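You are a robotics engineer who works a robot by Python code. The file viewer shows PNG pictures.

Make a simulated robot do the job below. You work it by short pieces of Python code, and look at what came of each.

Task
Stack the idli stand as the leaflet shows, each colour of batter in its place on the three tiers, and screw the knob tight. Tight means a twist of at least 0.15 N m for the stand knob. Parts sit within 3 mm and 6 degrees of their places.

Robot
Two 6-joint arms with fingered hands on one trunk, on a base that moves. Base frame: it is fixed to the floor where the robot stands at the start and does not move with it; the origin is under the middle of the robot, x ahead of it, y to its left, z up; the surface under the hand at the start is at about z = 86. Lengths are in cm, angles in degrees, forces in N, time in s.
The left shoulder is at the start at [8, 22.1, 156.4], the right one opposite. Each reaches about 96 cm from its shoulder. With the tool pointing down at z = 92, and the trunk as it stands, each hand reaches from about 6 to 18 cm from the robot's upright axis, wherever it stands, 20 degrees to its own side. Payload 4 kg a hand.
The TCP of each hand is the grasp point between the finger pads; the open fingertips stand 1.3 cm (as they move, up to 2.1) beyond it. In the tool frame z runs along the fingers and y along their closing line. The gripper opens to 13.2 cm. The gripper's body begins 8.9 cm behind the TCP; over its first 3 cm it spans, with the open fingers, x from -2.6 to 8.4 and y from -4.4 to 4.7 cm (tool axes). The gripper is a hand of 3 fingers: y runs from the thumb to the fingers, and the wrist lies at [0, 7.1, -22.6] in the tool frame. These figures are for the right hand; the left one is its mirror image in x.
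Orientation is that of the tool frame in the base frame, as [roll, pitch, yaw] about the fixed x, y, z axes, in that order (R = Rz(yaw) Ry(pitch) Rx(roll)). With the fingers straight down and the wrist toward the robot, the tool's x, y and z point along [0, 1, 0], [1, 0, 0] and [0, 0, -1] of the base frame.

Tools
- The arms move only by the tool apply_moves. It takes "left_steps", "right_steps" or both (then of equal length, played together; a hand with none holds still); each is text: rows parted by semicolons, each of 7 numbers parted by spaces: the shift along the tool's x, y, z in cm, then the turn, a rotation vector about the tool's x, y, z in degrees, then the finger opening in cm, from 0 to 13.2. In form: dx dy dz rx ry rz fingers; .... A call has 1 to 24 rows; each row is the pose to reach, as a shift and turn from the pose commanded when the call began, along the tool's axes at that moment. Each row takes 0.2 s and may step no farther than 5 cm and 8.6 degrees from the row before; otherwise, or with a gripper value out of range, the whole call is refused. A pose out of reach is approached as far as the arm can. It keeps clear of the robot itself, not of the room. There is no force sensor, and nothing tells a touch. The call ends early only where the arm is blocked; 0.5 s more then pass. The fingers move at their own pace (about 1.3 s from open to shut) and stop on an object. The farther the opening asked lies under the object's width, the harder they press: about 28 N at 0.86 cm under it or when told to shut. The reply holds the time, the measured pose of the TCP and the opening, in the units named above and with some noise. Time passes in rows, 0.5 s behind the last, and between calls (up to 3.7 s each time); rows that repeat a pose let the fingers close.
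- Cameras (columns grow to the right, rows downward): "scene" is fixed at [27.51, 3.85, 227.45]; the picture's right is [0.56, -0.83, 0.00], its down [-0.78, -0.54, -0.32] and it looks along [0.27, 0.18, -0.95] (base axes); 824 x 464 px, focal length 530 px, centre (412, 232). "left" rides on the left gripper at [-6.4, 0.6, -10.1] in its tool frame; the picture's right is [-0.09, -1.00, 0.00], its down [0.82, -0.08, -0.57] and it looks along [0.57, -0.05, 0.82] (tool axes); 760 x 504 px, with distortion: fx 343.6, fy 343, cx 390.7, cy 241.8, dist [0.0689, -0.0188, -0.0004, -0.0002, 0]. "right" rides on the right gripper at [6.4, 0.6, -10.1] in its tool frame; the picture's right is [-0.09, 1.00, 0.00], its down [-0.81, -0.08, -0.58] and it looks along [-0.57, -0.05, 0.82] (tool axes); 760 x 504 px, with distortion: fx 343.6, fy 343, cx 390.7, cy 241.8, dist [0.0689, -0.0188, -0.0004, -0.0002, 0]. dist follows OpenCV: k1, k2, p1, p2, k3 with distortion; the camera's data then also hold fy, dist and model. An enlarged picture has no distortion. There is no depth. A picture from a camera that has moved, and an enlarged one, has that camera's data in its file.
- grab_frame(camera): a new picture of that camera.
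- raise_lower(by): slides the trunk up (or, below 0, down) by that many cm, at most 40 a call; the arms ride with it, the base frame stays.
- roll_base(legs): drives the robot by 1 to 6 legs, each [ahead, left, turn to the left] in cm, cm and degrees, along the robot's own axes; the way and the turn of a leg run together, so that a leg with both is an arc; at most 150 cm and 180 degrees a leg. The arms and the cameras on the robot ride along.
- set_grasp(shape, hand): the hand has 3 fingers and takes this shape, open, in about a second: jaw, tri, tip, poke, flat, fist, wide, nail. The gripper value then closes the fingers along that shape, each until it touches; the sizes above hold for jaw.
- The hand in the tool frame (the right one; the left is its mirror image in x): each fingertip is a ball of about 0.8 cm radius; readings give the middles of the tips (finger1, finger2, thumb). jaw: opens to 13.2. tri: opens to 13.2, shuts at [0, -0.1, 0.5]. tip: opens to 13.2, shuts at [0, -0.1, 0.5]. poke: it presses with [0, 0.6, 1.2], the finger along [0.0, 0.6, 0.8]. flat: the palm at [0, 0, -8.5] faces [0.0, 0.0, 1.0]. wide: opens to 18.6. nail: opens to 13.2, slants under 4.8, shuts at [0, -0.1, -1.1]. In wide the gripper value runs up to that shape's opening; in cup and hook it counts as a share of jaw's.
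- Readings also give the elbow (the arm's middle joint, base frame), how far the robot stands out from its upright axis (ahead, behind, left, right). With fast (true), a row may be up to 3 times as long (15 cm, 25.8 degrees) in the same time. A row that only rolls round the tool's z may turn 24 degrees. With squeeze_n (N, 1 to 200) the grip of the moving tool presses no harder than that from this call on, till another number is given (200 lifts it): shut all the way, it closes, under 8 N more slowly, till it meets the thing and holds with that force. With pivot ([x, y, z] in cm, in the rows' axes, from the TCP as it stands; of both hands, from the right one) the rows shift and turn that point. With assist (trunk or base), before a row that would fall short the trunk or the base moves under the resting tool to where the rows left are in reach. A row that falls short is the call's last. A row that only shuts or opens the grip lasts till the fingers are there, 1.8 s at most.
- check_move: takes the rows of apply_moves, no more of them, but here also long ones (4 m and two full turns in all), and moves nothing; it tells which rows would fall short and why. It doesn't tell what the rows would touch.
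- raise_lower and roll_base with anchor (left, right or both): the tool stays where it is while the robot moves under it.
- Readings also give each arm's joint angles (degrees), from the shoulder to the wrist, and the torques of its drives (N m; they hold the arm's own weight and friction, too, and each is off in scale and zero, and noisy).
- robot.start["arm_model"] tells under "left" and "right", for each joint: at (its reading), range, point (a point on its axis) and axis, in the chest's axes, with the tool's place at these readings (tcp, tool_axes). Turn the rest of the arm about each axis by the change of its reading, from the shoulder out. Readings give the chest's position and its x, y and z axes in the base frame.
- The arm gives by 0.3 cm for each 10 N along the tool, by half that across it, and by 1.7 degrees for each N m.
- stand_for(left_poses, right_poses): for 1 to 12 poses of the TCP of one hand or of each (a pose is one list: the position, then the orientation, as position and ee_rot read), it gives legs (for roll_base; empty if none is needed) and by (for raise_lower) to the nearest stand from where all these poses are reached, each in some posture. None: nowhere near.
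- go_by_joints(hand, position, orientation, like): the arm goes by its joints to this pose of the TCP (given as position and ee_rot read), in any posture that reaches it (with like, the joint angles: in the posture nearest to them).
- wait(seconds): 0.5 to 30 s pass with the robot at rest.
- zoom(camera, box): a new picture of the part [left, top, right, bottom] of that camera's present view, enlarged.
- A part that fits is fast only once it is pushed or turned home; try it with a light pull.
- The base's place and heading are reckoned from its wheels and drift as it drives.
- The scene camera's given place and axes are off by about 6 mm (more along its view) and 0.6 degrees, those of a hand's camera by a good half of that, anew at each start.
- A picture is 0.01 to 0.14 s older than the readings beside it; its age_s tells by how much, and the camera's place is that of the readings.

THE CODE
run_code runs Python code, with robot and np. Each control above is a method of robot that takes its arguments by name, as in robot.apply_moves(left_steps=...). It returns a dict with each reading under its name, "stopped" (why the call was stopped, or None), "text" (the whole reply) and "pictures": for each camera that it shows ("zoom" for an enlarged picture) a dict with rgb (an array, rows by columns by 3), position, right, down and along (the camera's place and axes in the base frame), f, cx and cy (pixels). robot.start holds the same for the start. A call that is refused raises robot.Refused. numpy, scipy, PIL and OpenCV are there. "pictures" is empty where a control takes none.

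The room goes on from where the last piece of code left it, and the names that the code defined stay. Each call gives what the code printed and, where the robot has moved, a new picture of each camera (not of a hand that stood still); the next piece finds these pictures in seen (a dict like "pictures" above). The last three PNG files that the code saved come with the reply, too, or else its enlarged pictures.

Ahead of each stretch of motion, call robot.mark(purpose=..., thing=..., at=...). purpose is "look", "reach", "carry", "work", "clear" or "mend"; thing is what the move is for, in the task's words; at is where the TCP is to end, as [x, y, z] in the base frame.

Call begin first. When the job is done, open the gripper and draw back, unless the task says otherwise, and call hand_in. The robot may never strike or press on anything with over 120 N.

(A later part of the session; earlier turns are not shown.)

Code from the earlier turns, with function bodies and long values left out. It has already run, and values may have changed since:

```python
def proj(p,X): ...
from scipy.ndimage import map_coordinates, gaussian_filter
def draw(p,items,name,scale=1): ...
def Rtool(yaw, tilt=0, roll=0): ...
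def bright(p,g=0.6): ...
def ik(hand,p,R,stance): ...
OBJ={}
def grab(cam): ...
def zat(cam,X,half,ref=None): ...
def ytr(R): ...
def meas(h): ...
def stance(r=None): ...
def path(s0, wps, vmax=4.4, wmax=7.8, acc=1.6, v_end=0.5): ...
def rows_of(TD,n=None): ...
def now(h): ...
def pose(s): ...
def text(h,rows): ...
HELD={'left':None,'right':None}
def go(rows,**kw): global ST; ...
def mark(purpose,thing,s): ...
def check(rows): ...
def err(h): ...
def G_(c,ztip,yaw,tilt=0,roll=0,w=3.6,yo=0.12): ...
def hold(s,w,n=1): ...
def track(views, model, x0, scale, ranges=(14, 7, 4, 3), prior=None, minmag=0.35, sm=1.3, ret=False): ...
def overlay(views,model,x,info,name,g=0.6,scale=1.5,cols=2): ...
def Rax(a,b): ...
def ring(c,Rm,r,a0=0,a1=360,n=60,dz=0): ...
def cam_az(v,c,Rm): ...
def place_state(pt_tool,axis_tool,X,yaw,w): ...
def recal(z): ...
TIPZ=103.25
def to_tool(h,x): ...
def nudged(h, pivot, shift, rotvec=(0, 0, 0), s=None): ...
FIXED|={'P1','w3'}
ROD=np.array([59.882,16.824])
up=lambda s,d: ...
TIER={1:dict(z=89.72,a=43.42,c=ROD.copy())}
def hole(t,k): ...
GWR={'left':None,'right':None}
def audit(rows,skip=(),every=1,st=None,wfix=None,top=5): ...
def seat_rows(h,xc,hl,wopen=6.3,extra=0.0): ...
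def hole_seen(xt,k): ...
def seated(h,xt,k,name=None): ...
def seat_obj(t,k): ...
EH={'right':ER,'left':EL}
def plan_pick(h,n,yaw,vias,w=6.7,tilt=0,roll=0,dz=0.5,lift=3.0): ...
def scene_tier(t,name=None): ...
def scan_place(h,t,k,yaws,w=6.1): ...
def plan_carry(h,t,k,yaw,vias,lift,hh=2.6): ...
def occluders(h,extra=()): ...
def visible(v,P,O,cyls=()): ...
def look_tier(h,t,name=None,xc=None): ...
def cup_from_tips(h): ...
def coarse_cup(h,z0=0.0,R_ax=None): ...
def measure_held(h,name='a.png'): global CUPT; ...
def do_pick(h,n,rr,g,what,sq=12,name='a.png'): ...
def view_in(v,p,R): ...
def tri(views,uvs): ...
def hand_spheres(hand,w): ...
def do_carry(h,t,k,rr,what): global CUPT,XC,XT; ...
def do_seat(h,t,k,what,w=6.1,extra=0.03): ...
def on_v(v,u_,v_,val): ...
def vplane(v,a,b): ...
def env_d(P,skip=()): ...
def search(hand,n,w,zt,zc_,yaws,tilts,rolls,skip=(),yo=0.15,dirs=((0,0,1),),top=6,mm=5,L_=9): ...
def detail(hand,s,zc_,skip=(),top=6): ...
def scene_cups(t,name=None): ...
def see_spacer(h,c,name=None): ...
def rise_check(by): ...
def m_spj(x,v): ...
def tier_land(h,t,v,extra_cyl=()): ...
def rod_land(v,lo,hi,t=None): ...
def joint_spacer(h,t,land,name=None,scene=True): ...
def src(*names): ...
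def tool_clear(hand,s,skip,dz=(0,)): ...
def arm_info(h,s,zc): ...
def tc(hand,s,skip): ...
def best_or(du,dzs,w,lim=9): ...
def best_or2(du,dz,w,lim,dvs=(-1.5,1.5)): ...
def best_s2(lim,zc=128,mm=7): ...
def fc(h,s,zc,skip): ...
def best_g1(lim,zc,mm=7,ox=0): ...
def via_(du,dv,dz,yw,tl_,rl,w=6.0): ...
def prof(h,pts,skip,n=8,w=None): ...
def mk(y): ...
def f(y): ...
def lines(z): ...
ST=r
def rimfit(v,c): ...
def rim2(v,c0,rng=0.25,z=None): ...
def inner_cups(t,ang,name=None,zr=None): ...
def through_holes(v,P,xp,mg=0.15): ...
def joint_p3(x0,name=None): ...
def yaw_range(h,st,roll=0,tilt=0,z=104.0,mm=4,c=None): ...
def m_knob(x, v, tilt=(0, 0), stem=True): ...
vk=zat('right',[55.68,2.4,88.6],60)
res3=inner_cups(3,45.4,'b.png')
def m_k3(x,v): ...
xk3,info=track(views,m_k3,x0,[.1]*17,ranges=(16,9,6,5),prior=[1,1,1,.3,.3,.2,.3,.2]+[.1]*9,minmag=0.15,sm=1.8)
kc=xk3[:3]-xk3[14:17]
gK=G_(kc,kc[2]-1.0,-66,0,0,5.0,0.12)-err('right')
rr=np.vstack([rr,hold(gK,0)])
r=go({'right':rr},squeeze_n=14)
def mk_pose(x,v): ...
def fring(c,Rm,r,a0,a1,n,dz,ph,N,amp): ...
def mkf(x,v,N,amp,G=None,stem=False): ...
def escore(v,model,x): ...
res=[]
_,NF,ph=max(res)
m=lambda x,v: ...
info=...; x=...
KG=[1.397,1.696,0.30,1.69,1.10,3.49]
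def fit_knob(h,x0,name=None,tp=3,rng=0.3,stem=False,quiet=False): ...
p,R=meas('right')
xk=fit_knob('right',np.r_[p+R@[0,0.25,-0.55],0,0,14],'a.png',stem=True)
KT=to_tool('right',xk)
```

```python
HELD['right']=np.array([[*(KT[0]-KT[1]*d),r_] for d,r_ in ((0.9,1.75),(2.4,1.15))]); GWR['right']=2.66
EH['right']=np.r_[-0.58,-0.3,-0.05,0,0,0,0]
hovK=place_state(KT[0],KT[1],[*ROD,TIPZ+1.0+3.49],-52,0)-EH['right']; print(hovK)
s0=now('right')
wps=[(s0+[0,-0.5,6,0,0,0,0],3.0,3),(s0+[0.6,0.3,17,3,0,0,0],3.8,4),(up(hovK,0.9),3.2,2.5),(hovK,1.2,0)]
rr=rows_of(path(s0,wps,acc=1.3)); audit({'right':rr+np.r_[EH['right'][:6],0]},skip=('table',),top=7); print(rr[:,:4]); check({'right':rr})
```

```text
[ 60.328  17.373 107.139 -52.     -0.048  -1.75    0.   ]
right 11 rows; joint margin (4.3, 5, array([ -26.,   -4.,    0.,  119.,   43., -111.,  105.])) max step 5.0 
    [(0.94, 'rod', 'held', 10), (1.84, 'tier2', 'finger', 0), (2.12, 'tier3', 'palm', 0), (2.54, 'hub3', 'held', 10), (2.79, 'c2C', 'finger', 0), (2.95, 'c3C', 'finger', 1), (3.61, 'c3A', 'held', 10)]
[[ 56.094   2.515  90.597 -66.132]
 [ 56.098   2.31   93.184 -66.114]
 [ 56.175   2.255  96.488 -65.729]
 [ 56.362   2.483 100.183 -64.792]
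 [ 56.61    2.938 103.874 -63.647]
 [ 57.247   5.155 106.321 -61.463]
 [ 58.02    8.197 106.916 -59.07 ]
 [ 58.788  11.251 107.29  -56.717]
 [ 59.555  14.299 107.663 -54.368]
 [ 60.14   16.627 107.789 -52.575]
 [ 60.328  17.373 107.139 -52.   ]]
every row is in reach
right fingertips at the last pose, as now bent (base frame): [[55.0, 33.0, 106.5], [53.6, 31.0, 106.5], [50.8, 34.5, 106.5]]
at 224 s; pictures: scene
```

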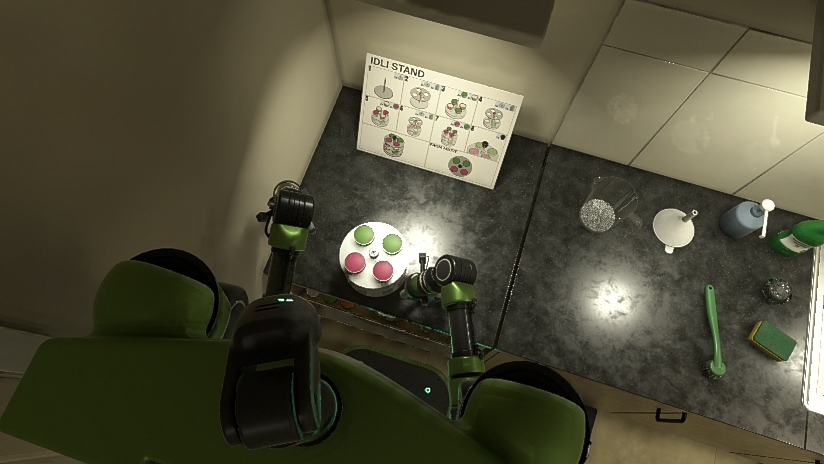

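```python
wps=[(s0+[0,-0.6,6,-1,0,0,0],3.0,3),(s0+[0.6,0.2,17,-2,0,0,0],3.8,4),(up(hovK,0.9),3.2,2.5),(hovK,1.2,0)]
rr=rows_of(path(s0,wps,acc=1.3)); audit({'right':rr+np.r_[EH['right'][:6],0]},skip=('table',),top=4)
mark('carry','knob',hovK); r=go({'right':rr}); assert r['stopped'] is None
def knob_guess(h):
    p,R=meas(h); ax=R@KT[1]; return np.r_[p+R@KT[0],-np.degrees(ax[1]),np.degrees(ax[0]),0]
def rim3(h,xk=None,name=None):
    v=grab(h); xt=TIER[3]['x']; O=occluders(h)
    cyls=[(hole(3,k),2.75,99.68,101.4) for k in 'ABCD']+([(xk[:3],1.8,xk[2]-1.7,xk[2]),(xk[:3],1.2,xk[2]-3.5,xk[2])] if xk is not None else [])
    P=ring(xt[:3],Rax(xt[3],xt[4]),8.69,n=400); W=visible(v,P,O,cyls)
    m=lambda x,v:[(ring(x[:3],Rax(x[3],x[4]),8.69,n=400),0,W)]
    x,info=track([v],m,xt[:5],[.1,.1,.1,1,1],ranges=(9,5,3,2),minmag=1,sm=0.9,prior=[.3,.3,.3,.08,.08])
    if name: draw(bright(v,0.8),[(proj(v,m(x,v)[0][0])[W>0],(255,0,0))],name,1.6)
    print('plate',x,'shift',x[:3]-xt[:3],'sd',info['sd'][:3].round(3),int(W.sum())); return x
xk=fit_knob('right',knob_guess('right'),'a.png',rng=0.15,stem=True); KT=to_tool('right',xk); xt=rim3('right',xk,'b.png')
bot=xk[:3]-3.49*Rax(xk[3],xk[4])[:,2]; print('bottom - plate centre',bot-xt[:3],ST['right_joint torques'],ST['right_joint angles'])
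```

```text
right 11 rows; joint margin (6.3, 8, array([ -36.,    7.,    0.,  108.,   41., -109.,  108.])) max step 6.0 
    [(0.94, 'rod', 'held', 10), (1.84, 'tier2', 'finger', 0), (2.14, 'tier3', 'palm', 0), (2.54, 'hub3', 'held', 10)]
right t 226.7 at [ 59.845  17.332 107.171] [-52.027  -0.044  -1.741] err [-0.482 -0.041  0.032] [ 0.01   0.002 -0.027] grip 2.63 [[1.18, 2.35, 0.51], [-1.15, 2.22, 0.51], [-0.05, -2.02, 0.4]] chest 155.88
knob [ 59.99   17.096 107.827  -0.067   0.101   6.338] rms 0.28 328 in tool (array([-0.032,  0.295, -0.647]), array([ 0.001,  0.031, -1.   ])) phase in tool 13.4 sd [0.   0.   0.01 0.09 0.07 0.12]
plate [59.852 16.905 99.695  0.057 -0.185] shift [-0.017  0.103  0.015] sd [0.009 0.007 0.013] 231
bottom - plate centre [0.131 0.187 4.642] [-1.81, 15.25, -0.35, 8.83, 0.62, 0.05, 0.19] [-38.9, 12.1, 0.0, 101.1, 40.4, -107.3, 105.8]
at 227 s; pictures: scene, right, a.png, b.png
```

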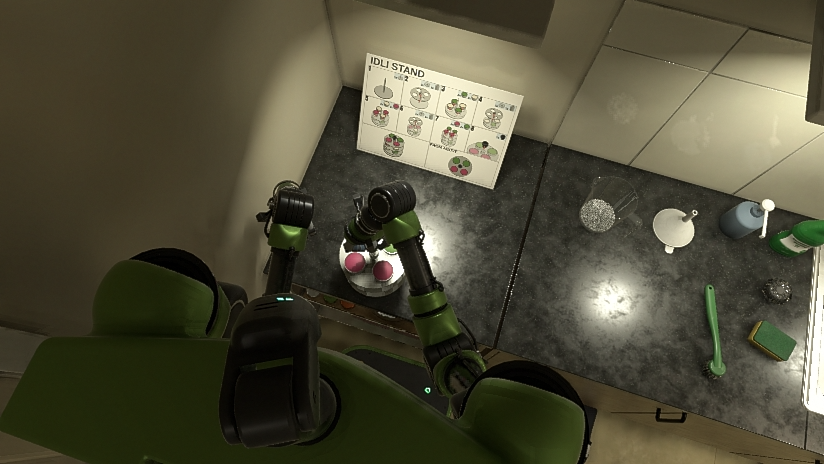

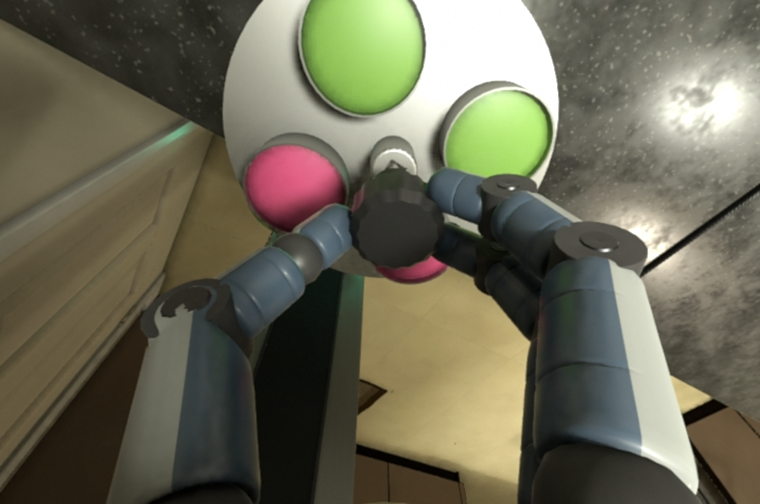

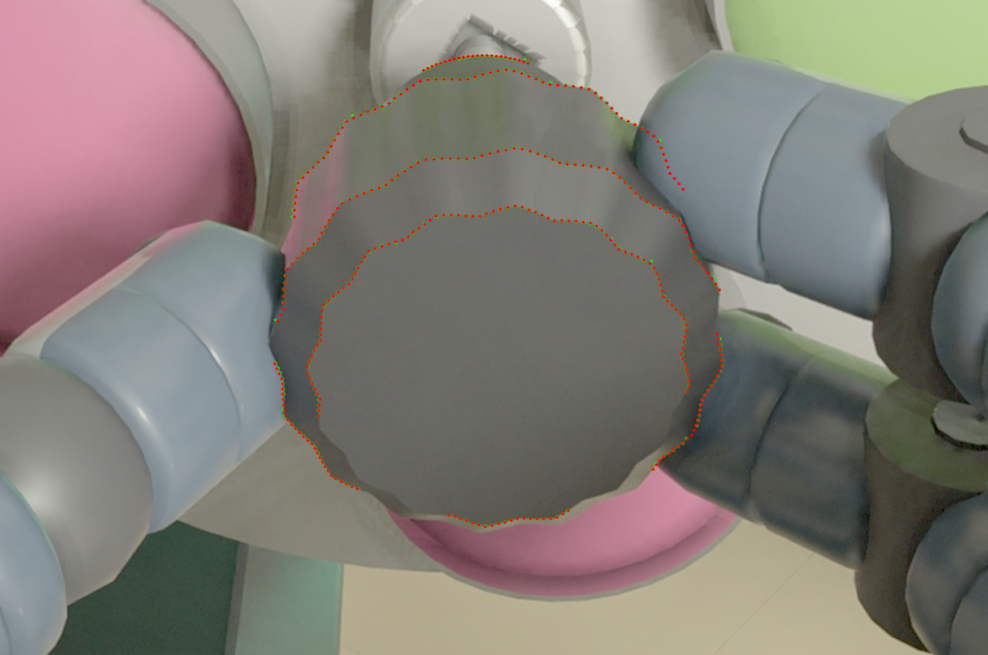

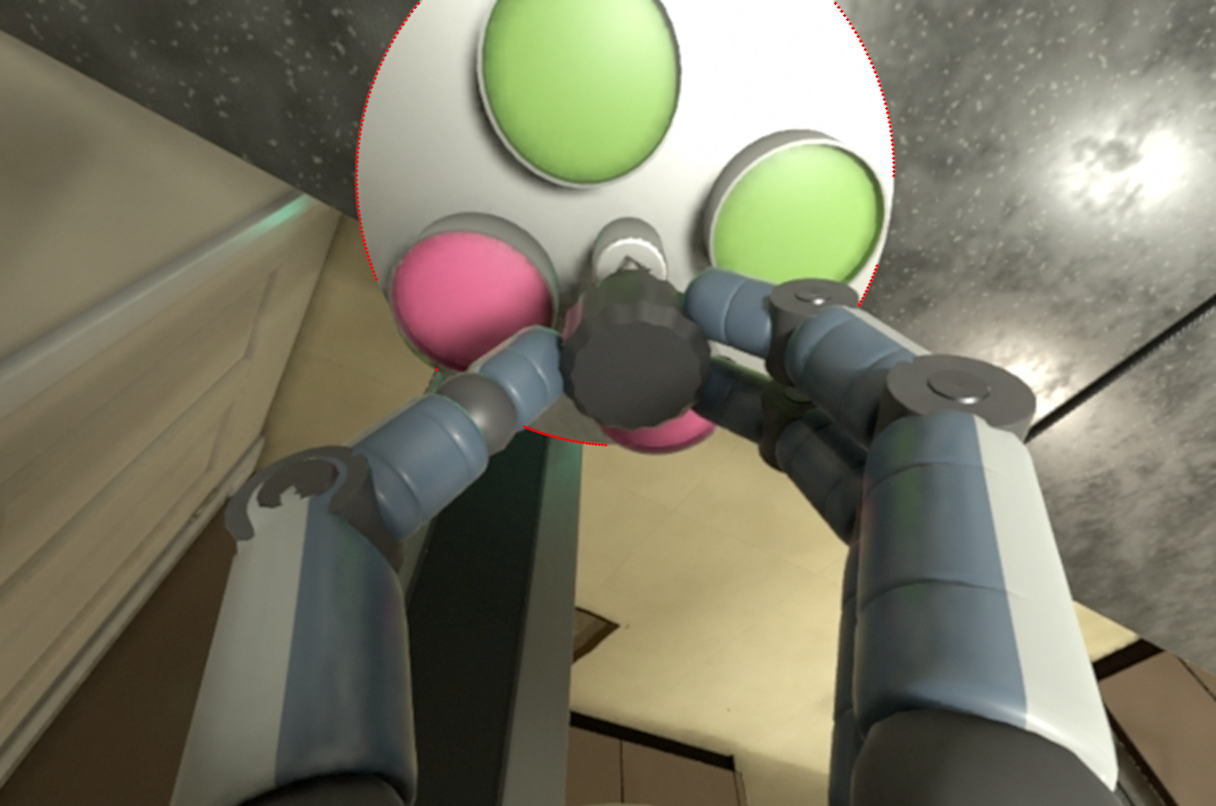

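```python
def knob_state(name=None,name2=None,rng=0.1,x0=None):
    global KT,XK,XT3
    XK=fit_knob('right',knob_guess('right') if x0 is None else x0,name,rng=rng,stem=True); KT=to_tool('right',XK); XT3=rim3('right',XK,name2)
    bot=XK[:3]-3.49*Rax(XK[3],XK[4])[:,2]; d=bot-XT3[:3]-[0.012,0.02,0]
    print('bottom - stud axis',d[:2].round(3),'over plate',round(d[2],3),'| torques',ST['right_joint torques'],'q',ST['right_joint angles']); return d
d=bot-xt[:3]-[0.012,0.02,0]
a=nudged('right',bot-err('right')[:3],[-d[0],-d[1],-(d[2]-3.57-0.2)],[-xk[3],-xk[4],0])
rr=rows_of(path(now('right'),[(a,0.5,0)],v_end=0.3)); mark('carry','knob',a); r=go({'right':rr}); assert r['stopped'] is None
d=knob_state('a.png')
```

```text
right t 227.6 at [ 59.864  17.003 106.342] [-52.032   0.307  -1.851] err [-0.34  -0.2    0.074] [ 0.073 -0.241 -0.033] grip 2.63 [[1.18, 2.35, 0.51], [-1.15, 2.22, 0.51], [-0.05, -2.02, 0.4]] chest 155.87
knob [ 60.005  16.765 107.      0.074  -0.249   6.377] rms 0.29 328 in tool (array([-0.031,  0.295, -0.649]), array([ 0.001,  0.031, -1.   ])) phase in tool 13.4 sd [0.   0.   0.01 0.08 0.07 0.12]
plate [59.935 16.799 99.699  0.054 -0.185] shift [ 0.065 -0.002  0.018] sd [0.009 0.007 0.012] 225
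bottom - stud axis [ 0.074 -0.049] over plate 3.812 | torques [-2.05, 14.13, 0.49, 9.02, 0.45, 0.2, 0.11] q [-38.7, 11.2, 0.0, 100.8, 40.0, -106.3, 104.6]
at 228 s; pictures: scene, right, a.png
```

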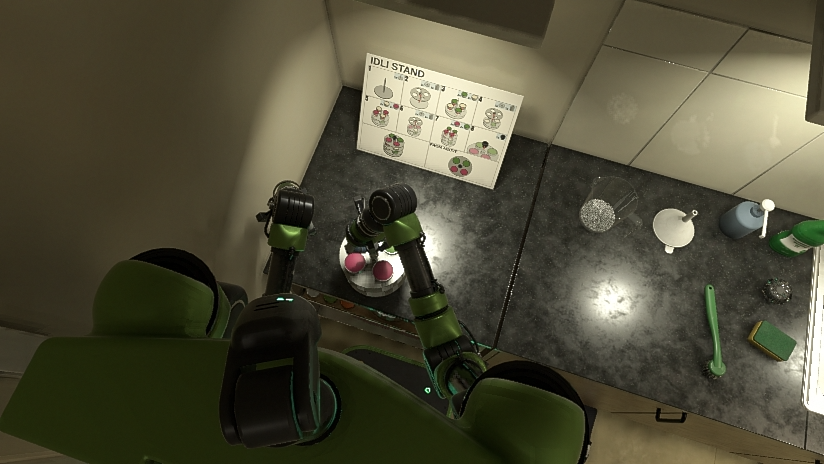

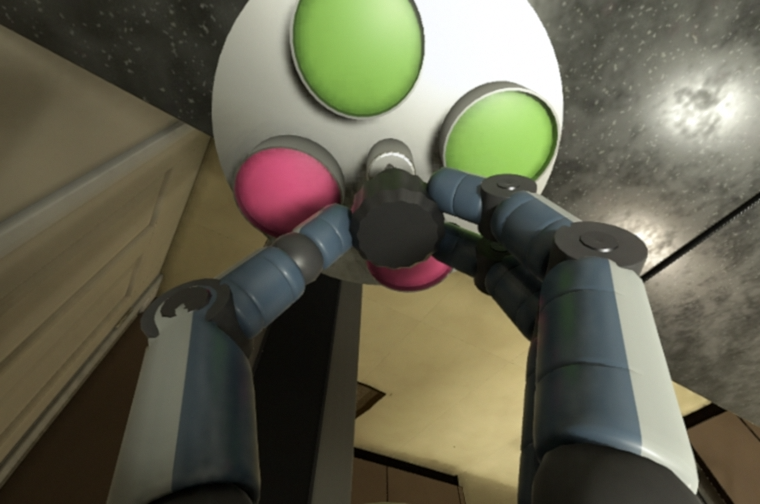

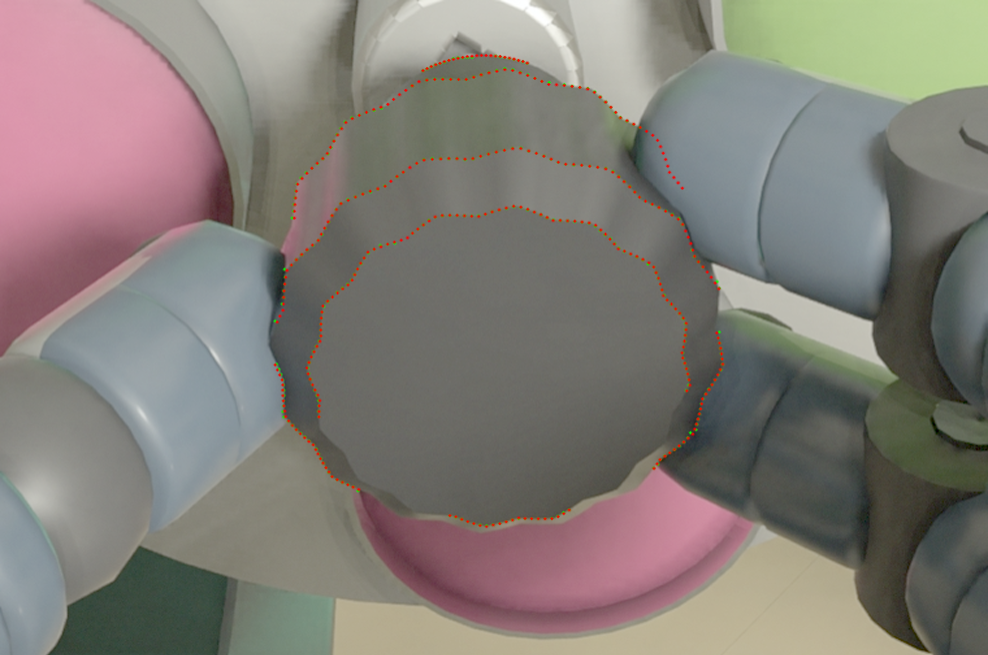

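```python
a=now('right')+[-0.065,0.045,-0.15,0,0,0,0]; b=up(a,-0.5)
rr=np.array([a,up(a,-0.25),b]); mark('carry','knob',b); r=go({'right':rr}); assert r['stopped'] is None
d=knob_state('a.png')
```

```text
right t 228.6 at [ 59.693  16.989 105.511] [-52.018   0.225  -1.834] err [-0.445 -0.258 -0.106] [ 0.035 -0.166 -0.018] grip 2.63 [[1.18, 2.35, 0.51], [-1.15, 2.22, 0.51], [-0.05, -2.02, 0.4]] chest 155.87
knob [ 59.836  16.753 106.17   -0.021  -0.186   6.4  ] rms 0.32 336 in tool (array([-0.03 ,  0.295, -0.65 ]), array([ 0.002,  0.03 , -1.   ])) phase in tool 13.4 sd [0.   0.   0.01 0.08 0.07 0.12]
plate [59.824 16.765 99.595  0.054 -0.181] shift [-0.045 -0.036 -0.085] sd [0.009 0.007 0.012] 226
bottom - stud axis [ 0.011 -0.033] over plate 3.085 | torques [-0.99, 14.05, 0.33, 9.17, 0.48, 0.04, 0.22] q [-38.8, 10.8, 0.0, 100.1, 39.8, -105.4, 103.8]
at 229 s; pictures: scene, right, a.png
```

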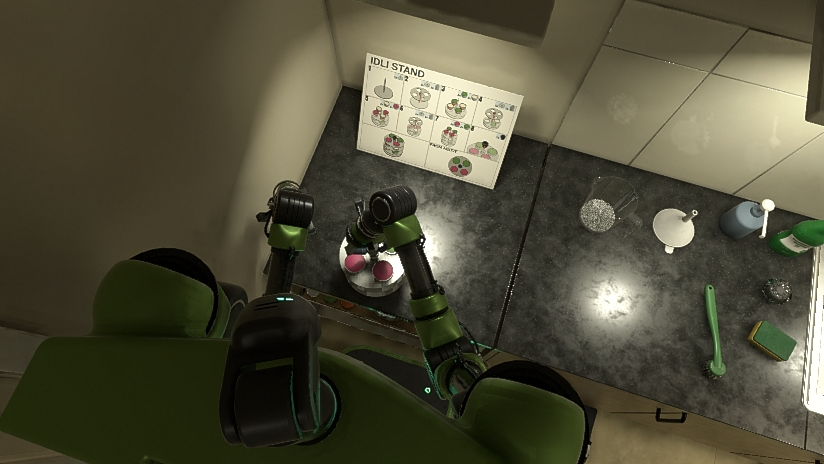

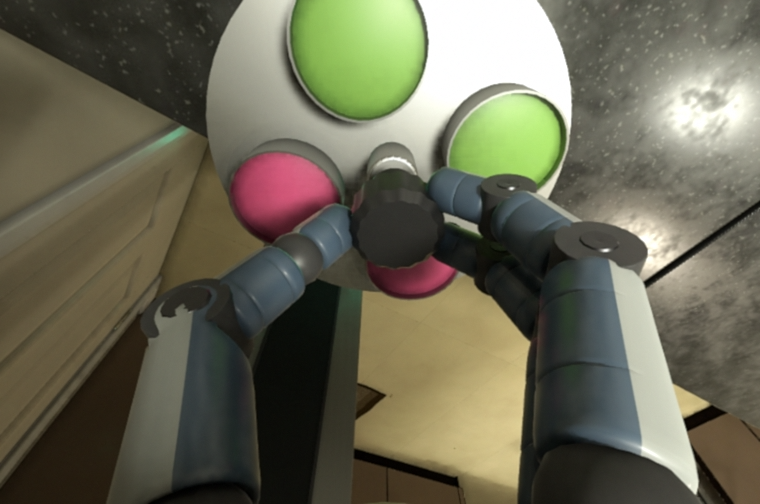

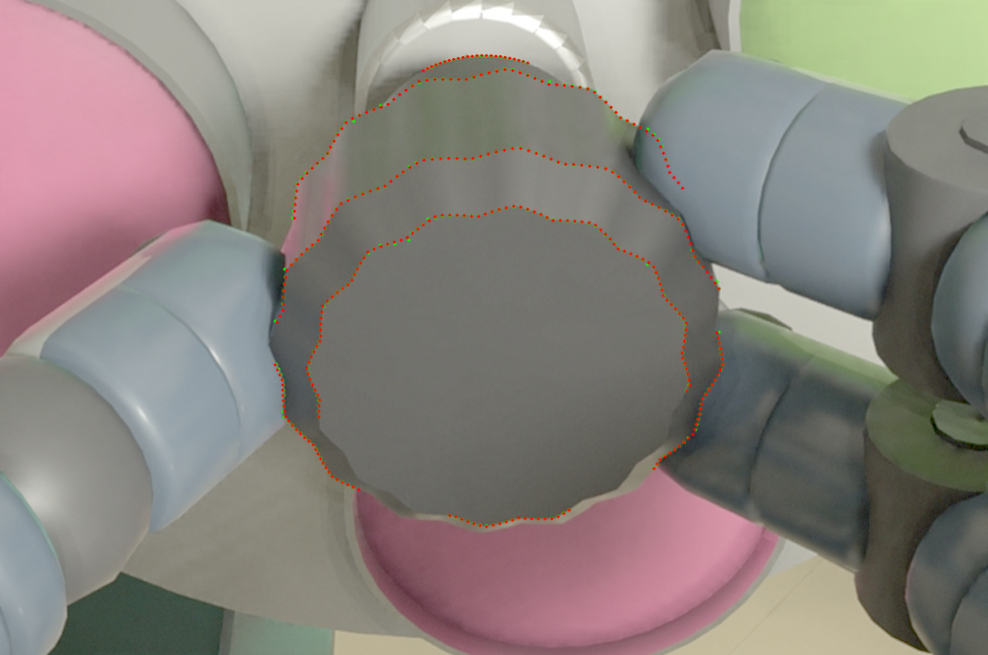

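```python
a=now('right')+[-0.005,0.015,-0.25,0,0,0,0]; b=up(a,-0.27)
mark('carry','knob',b); r=go({'right':np.array([a,b])}); assert r['stopped'] is None
d=knob_state('a.png')
```

```text
right t 229.4 at [ 59.477  16.987 105.107] [-52.191   0.256  -1.937] err [-0.657 -0.276  0.01 ] [-0.028 -0.254 -0.191] grip 2.63 [[1.18, 2.35, 0.51], [-1.15, 2.22, 0.51], [-0.05, -2.02, 0.4]] chest 155.87
knob [ 59.609  16.744 105.77    0.601  -1.039   6.189] rms 0.34 328 in tool (array([-0.041,  0.295, -0.654]), array([-0.016,  0.031, -0.999])) phase in tool 13.4 sd [0.   0.   0.01 0.09 0.07 0.12]
plate [59.688 16.816 99.701  0.051 -0.188] shift [-0.181  0.015  0.021] sd [0.009 0.007 0.011] 227
bottom - stud axis [-0.028 -0.055] over plate 2.58 | torques [-0.57, 12.94, -0.19, 9.58, 0.44, -0.13, 0.32] q [-38.8, 10.5, 0.0, 99.7, 39.6, -104.8, 103.3]
at 229 s; pictures: scene, right, a.png
```

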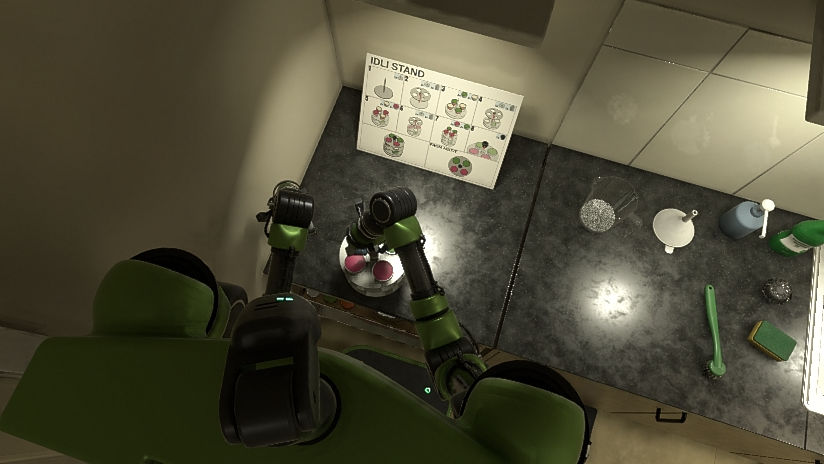

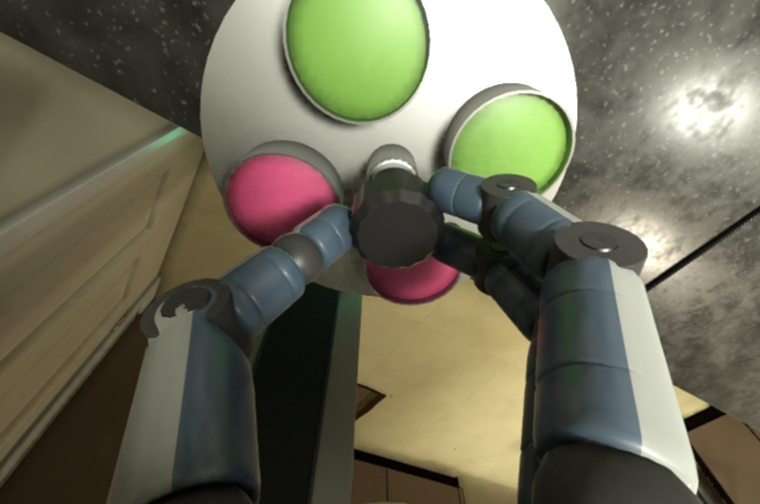

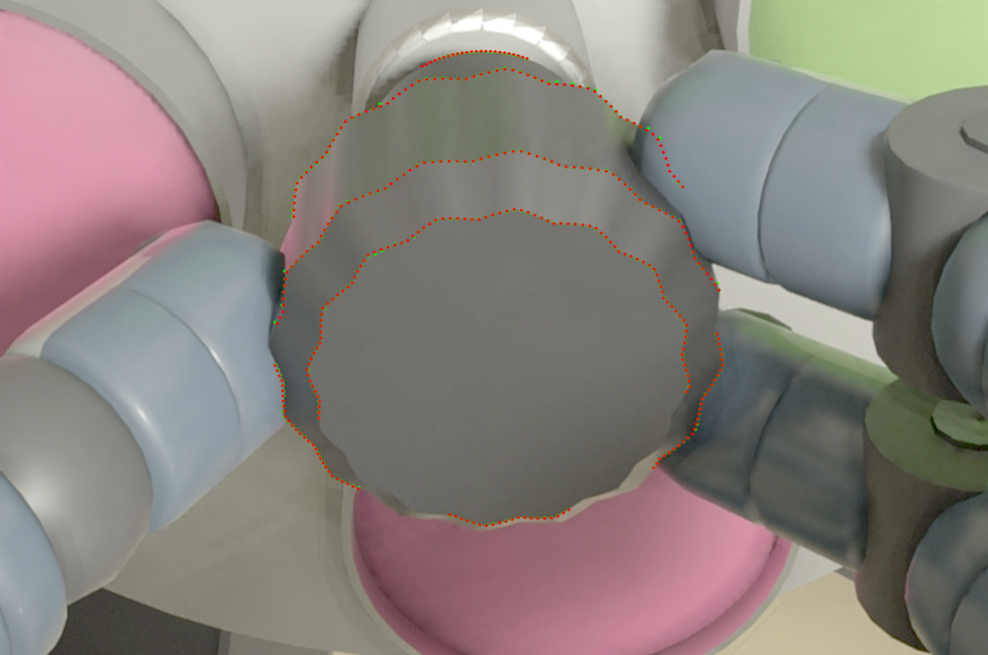

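```python
a=now('right')+[0.07,0.07,-0.17,0,0,0,0]; b=up(a,-0.18)
mark('carry','knob',b); r=go({'right':np.array([a,b])}); assert r['stopped'] is None
d=knob_state('a.png')
```

```text
right t 230.2 at [ 59.543  17.055 104.882] [-52.097   0.304  -1.802] err [-0.661 -0.277  0.135] [ 0.109 -0.209 -0.098] grip 2.63 [[1.18, 2.35, 0.51], [-1.15, 2.22, 0.51], [-0.06, -1.94, 0.31]] chest 155.88
knob [ 59.705  16.822 105.576   0.14   -0.054   6.359] rms 0.27 315 in tool (array([-0.011,  0.305, -0.685]), array([ 0.003,  0.033, -0.999])) phase in tool 13.5 sd [0.   0.   0.01 0.1  0.08 0.12]
plate [59.685 16.809 99.757  0.062 -0.171] shift [-0.184  0.008  0.077] sd [0.009 0.007 0.011] 227
bottom - stud axis [0.011 0.002] over plate 2.33 | torques [-2.6, 11.06, -0.76, 6.3, 0.51, -0.21, 0.41] q [-38.9, 10.5, 0.0, 99.1, 39.5, -104.3, 103.0]
at 230 s; pictures: scene, a.png
```

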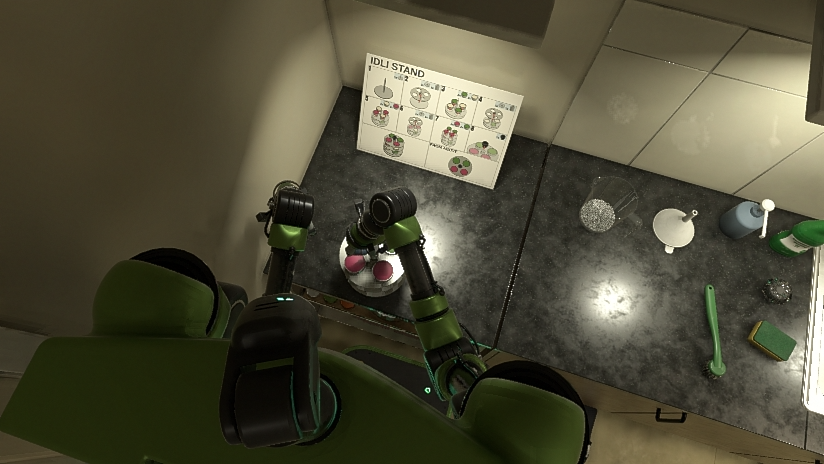

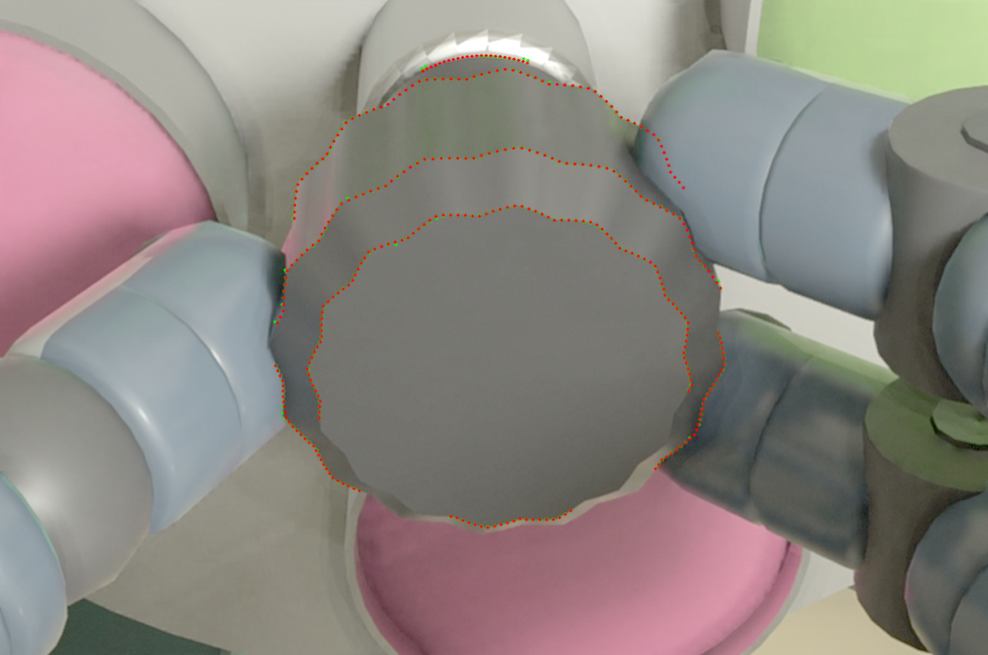

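```python
p,R=pose(now('right')); PIV=p+R@KT[0]; print('pivot (commanded frame)',PIV)
for yw in (-122,-125,-128,-131,-42,-38,-34,-30):
    s=nudged('right',PIV,[0,0,0],[0,0,yw+52]); t=robot.check_move(right_steps=text('right',[s]))['text']; print(yw,round(ik('right',*pose(s+np.r_[EH['right'][:6],0]),stance())['margin'],1),t[:150].replace('\n',' | '))
```

```text
pivot (commanded frame) [ 60.369  17.101 105.441]
-122 3.8 every row is in reach | right fingertips at the last pose, as now bent (base frame): [[53.2, 30.8, 104.1], [50.9, 31.6, 104.1], [53.1, 35.2, 104.2]]
-125 0.4 every row is in reach | right fingertips at the last pose, as now bent (base frame): [[53.1, 30.8, 104.1], [50.8, 31.7, 104.1], [53.2, 35.2, 104.2]]
-128 -2.9 every row is in reach | right fingertips at the last pose, as now bent (base frame): [[52.9, 30.8, 104.1], [50.7, 31.7, 104.1], [53.4, 35.1, 104.2]]
-131 -6.3 right hand would fall short: row 1 (row 1: joint 6 at its end (1 is at the shoulder); short by 0.1 cm and 4.0 degrees; no clear posture reaches the la
-42 4.8 every row is in reach | right fingertips at the last pose, as now bent (base frame): [[54.9, 33.3, 104.2], [53.8, 31.2, 104.1], [50.6, 34.1, 104.2]]
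-38 2.5 every row is in reach | right fingertips at the last pose, as now bent (base frame): [[54.9, 33.5, 104.2], [53.9, 31.3, 104.1], [50.5, 33.9, 104.2]]
-34 0.3 every row is in reach | right fingertips at the last pose, as now bent (base frame): [[54.8, 33.7, 104.2], [54.0, 31.4, 104.1], [50.5, 33.8, 104.2]]
-30 -1.8 every row is in reach | right fingertips at the last pose, as now bent (base frame): [[54.8, 33.8, 104.2], [54.1, 31.5, 104.1], [50.4, 33.6, 104.2]]
at 230 s; pictures: scene
```

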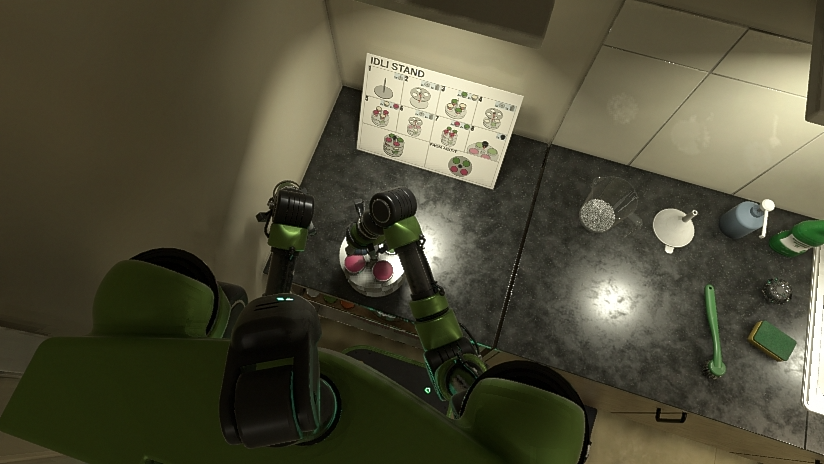

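```python
HELD['right']=None
s0=now('right'); fr=np.linspace(0,1,11)[1:]; fr=0.75*fr+0.25*(0.5-0.5*np.cos(np.pi*fr))
rr=np.array([nudged('right',PIV,[0,0,-0.02*f],[0,0,-71*f],s0) for f in fr]); print(np.diff(np.r_[s0[3],rr[:,3]]).round(1))
test=np.array([nudged('right',PIV,[0,0,0],[0,0,a],s0) for a in np.linspace(18,-72,10)]); audit({'right':test+np.r_[EH['right'][:6],0]},skip=('table','rod'),top=6)
H0=d[2]; a0=TIER[3]['x'][5]
mark('work','knob',rr[-1]); r=go({'right':rr}); assert r['stopped'] is None
d=knob_state('a.png','b.png'); print('sank',H0-d[2])
```

```text
[-5.8 -6.6 -7.3 -7.8 -8.1 -8.1 -7.8 -7.3 -6.6 -5.8]
right 10 rows; joint margin (0.3, 0, array([ -40.,   13.,    0.,   96.,   40., -115.,   89.])) max step 11.0 
    [(1.96, 'tier3', 'tip', 9), (1.98, 'hub3', 'tip', 9), (1.99, 'c3D', 'tip', 1), (2.01, 'c3A', 'tip', 9), (2.13, 'c3C', 'tip', 7), (2.15, 'c3B', 'tip', 4)]
right t 232.8 at [ 60.068  17.069 104.731] [-122.894    0.064   -1.49 ] err [-0.466 -0.263  0.003] [ 0.231 -0.14   0.106] grip 2.64 [[1.18, 2.15, 0.55], [-1.15, 2.22, 0.51], [0.01, -1.93, 0.44]] chest 155.81
knob [ 59.912  16.857 105.439  -0.119   0.139   3.83 ] rms 0.31 295 in tool (array([-0.015,  0.281, -0.701]), array([ 0.002,  0.023, -1.   ])) phase in tool 14.2 sd [0.   0.   0.01 0.08 0.07 0.13]
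plate [59.879 16.806 99.627  0.012 -0.19 ] shift [ 0.01   0.005 -0.053] sd [0.008 0.01  0.01 ] 235
bottom - stud axis [0.012 0.024] over plate 2.322 | torques [-1.15, 10.59, -0.72, 7.18, 0.17, 0.41, 0.31] q [-45.0, 2.7, 0.0, 108.7, 7.6, -73.5, 168.5]
sank 0.00747557281188449
at 233 s; pictures: scene, right, a.png, b.png
```

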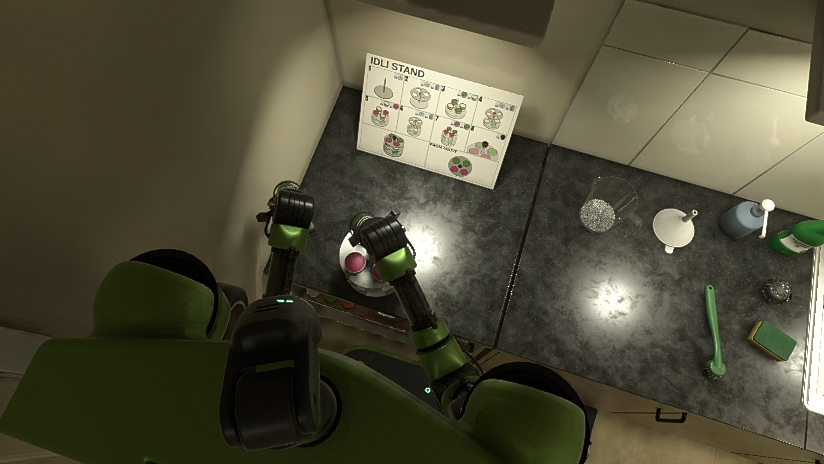

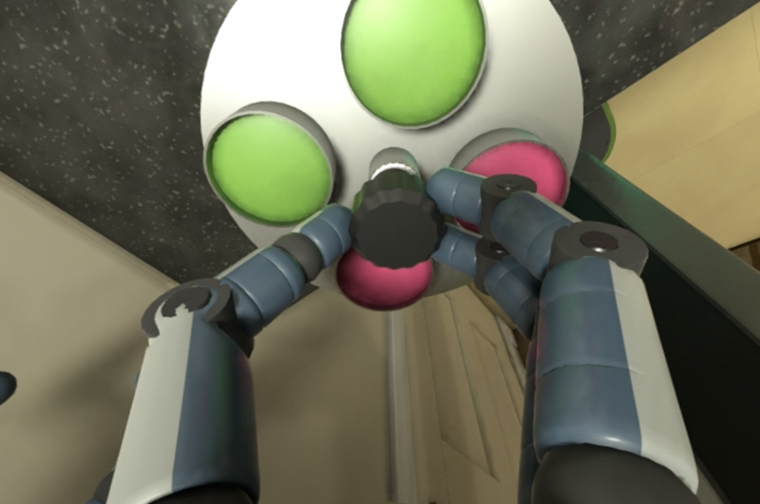

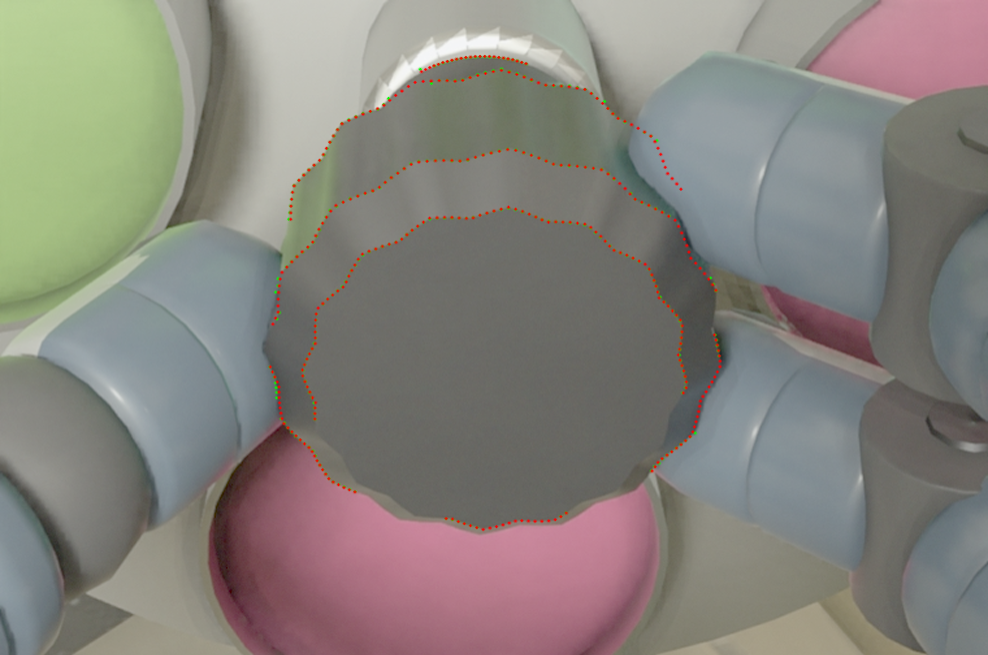

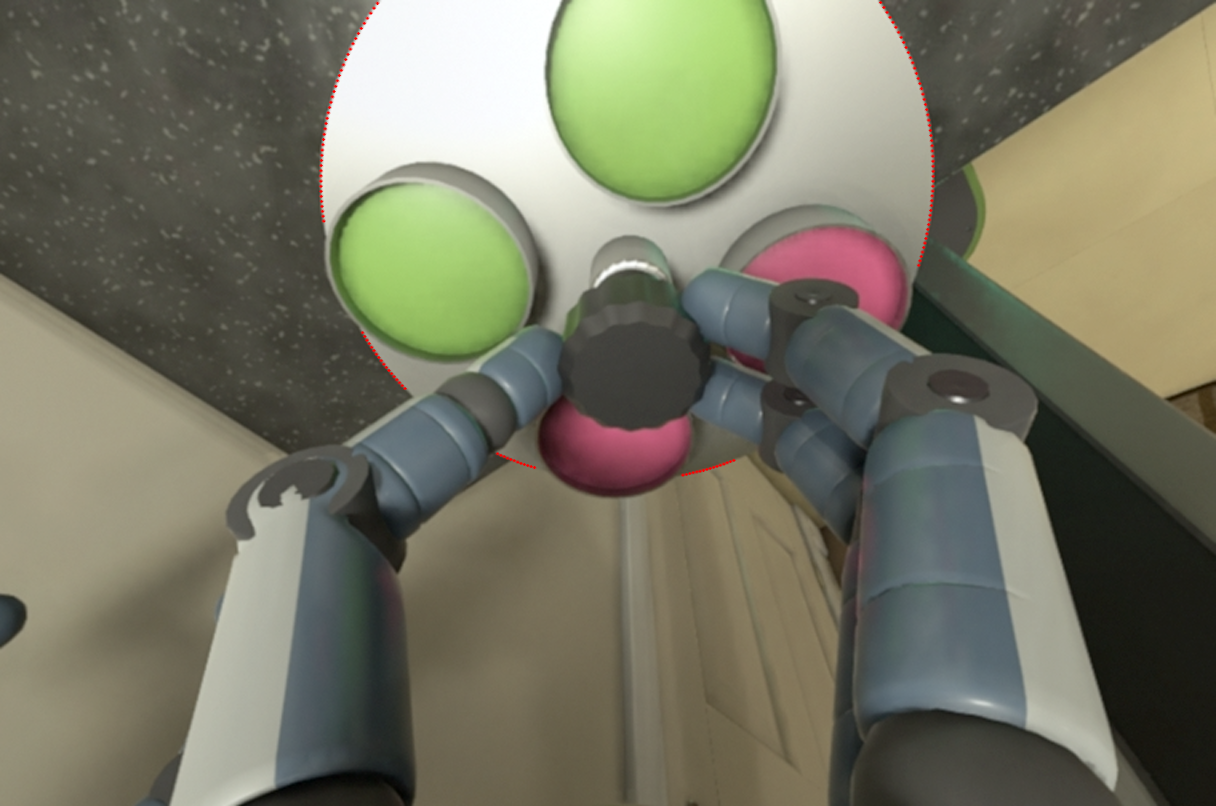

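```python
p,R=pose(now('right')); PIV=p+R@KT[0]; print(PIV)
AX=np.array([60.37,17.10]); ZK=105.0
def ks(yaw,w,z=None,yo=0.15):
    R=Rtool(yaw); return np.r_[np.r_[AX,ZK if z is None else z]-R@[0,yo,0],yaw,0,0,w]
def ease(n,k=0.6):
    f=np.linspace(0,1,n+1)[1:]; return (1-k)*f+k*(0.5-0.5*np.cos(np.pi*f))
Y0,Y1=-35,-123
def back_rows(y_from,y_to=Y0,w=4.2,n=5): return np.array([ks(y_from+(y_to-y_from)*f,w) for f in ease(n,0.55)])
def turn_rows(y_from=Y0,y_to=Y1,n=6,press=0.1): return np.array([ks(y_from+(y_to-y_from)*f,0,ZK-press*min(1,f*4)) for f in ease(n,0.6)])
s0=now('right')
rr=np.vstack([hold(s0,4.2),[ks(-118,4.2)],back_rows(-118),hold(ks(Y0,0),0),turn_rows()]); print(rr.round(2))
mark('work','knob',rr[-1])
try:
    r=go({'right':rr},squeeze_n=12)
    d=knob_state('a.png'); print('sank',H0-d[2])
except robot.Refused as e: print('refused',e)
```

```text
[ 60.379  17.124 105.437]
[[  60.53   17.33  104.73 -123.      0.07   -1.76    4.2 ]
 [  60.44   17.23  105.   -118.      0.      0.      4.2 ]
 [  60.41   17.24  105.   -106.17    0.      0.      4.2 ]
 [  60.36   17.25  105.    -87.29    0.      0.      4.2 ]
 [  60.31   17.24  105.    -65.71    0.      0.      4.2 ]
 [  60.27   17.21  105.    -46.83    0.      0.      4.2 ]
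 [  60.25   17.19  105.    -35.      0.      0.      4.2 ]
 [  60.25   17.19  105.    -35.      0.      0.      0.  ]
 [  60.26   17.2   104.96  -44.4     0.      0.      0.  ]
 [  60.29   17.23  104.9   -59.93    0.      0.      0.  ]
 [  60.34   17.25  104.9   -79.      0.      0.      0.  ]
 [  60.39   17.25  104.9   -98.07    0.      0.      0.  ]
 [  60.43   17.24  104.9  -113.6     0.      0.      0.  ]
 [  60.45   17.23  104.9  -123.      0.      0.      0.  ]]
right t 238.3 at [ 60.03   17.017 104.844] [-123.126   -0.017    0.172] err [-0.421 -0.209 -0.056] [ 0.154 -0.079 -0.126] grip 2.75 [[1.18, 2.15, 0.55], [-1.17, 2.08, 0.5], [0.04, -2.11, 0.33]] chest 155.75
knob [ 59.94   16.878 105.463  -0.089  -0.093   6.246] rms 0.33 288 in tool (array([ 0.001,  0.164, -0.62 ]), array([-0.003, -0.003, -1.   ])) phase in tool 16.9 sd [0.   0.   0.01 0.09 0.08 0.14]
plate [59.937 16.836 99.668  0.032 -0.205] shift [ 0.068  0.035 -0.012] sd [0.009 0.008 0.01 ] 231
bottom - stud axis [-0.003  0.016] over plate 2.305 | torques [-2.52, 10.93, -0.38, 9.32, 0.56, 0.2, 0.53] q [-44.9, 1.4, 0.0, 110.0, 7.8, -71.9, 168.6]
sank 0.024867778204907154
at 238 s; pictures: scene, a.png
```

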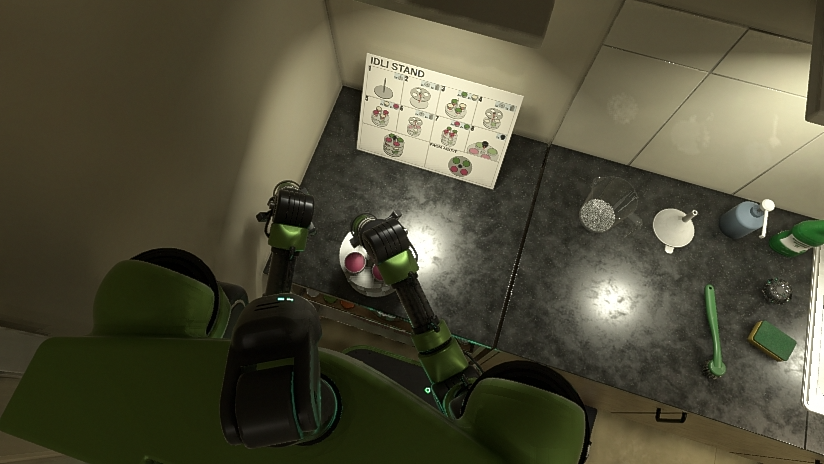

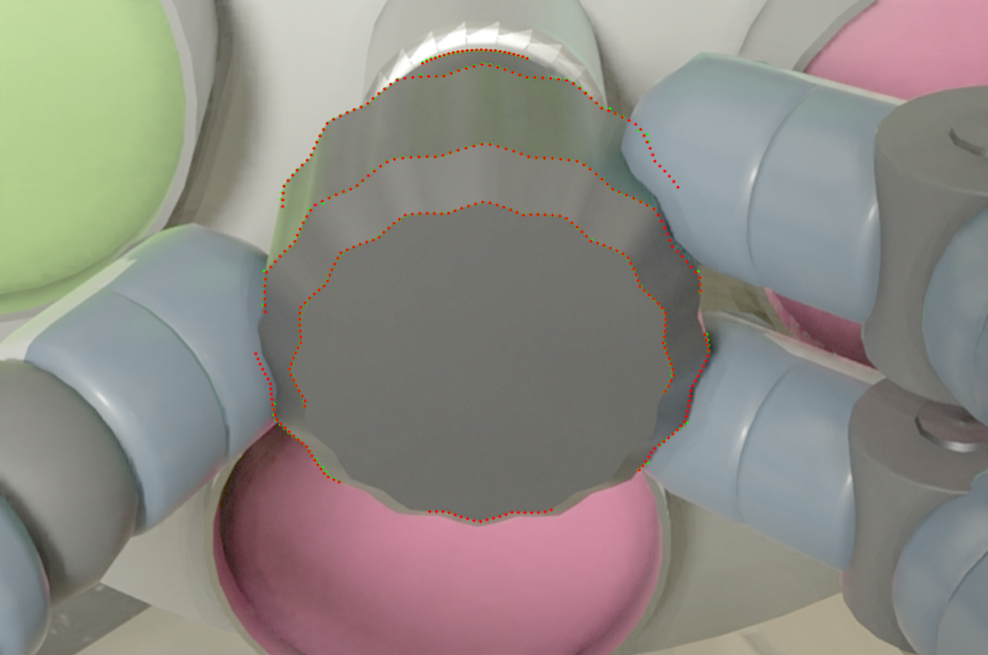

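```python
SC={k:res3[k].copy() for k in 'CD'}; SC0={k:v.copy() for k,v in SC.items()}; PC0=np.array([59.869,16.801]); PC=PC0.copy()
def stand_turn(name=None):
    global PC
    v=zat('scene',[57.5,17,100.5],30); out={}; it=[]
    m=lambda x,v:[(ring([x[0],x[1],99.68],np.eye(3),8.69,95,200,120),0,1)]
    x,info=track([v],m,PC,[.1,.1],ranges=(10,5,3,2),minmag=2,prior=[.3,.3],sm=1.0); PC=x; it.append((proj(v,m(x,v)[0][0]),(0,255,0)))
    for k in 'DC':
        m=lambda x,v:[(ring([x[0],x[1],101.38],np.eye(3),2.537,n=120),-1,1)]
        x,info=track([v],m,SC[k],[.1,.1],ranges=(16,8,4,2),minmag=2,prior=[1,1],sm=1.0); it.append((proj(v,m(x,v)[0][0])[::2],(255,0,0)))
        a=lambda d:np.degrees(np.arctan2(d[1],d[0])); out[k]=(round(float((a(x-PC)-a(SC0[k]-PC0)+180)%360-180),2),round(info['rms'],2),info['n'])
        if info['n']>60 and info['rms']<0.6: SC[k]=x
    if name: draw(v,it,name,1.3)
    print('stand turned',out,'centre moved',(PC-PC0).round(3)); return out['D'][0]
stand_turn('a.png'); HIST=[(159,d[2],XK[5])]
```

```text
stand turned {'D': (-0.22, 0.12, 93), 'C': (-0.04, 0.28, 53)} centre moved [-0.007 -0.015]
at 238 s; pictures: a.png
```

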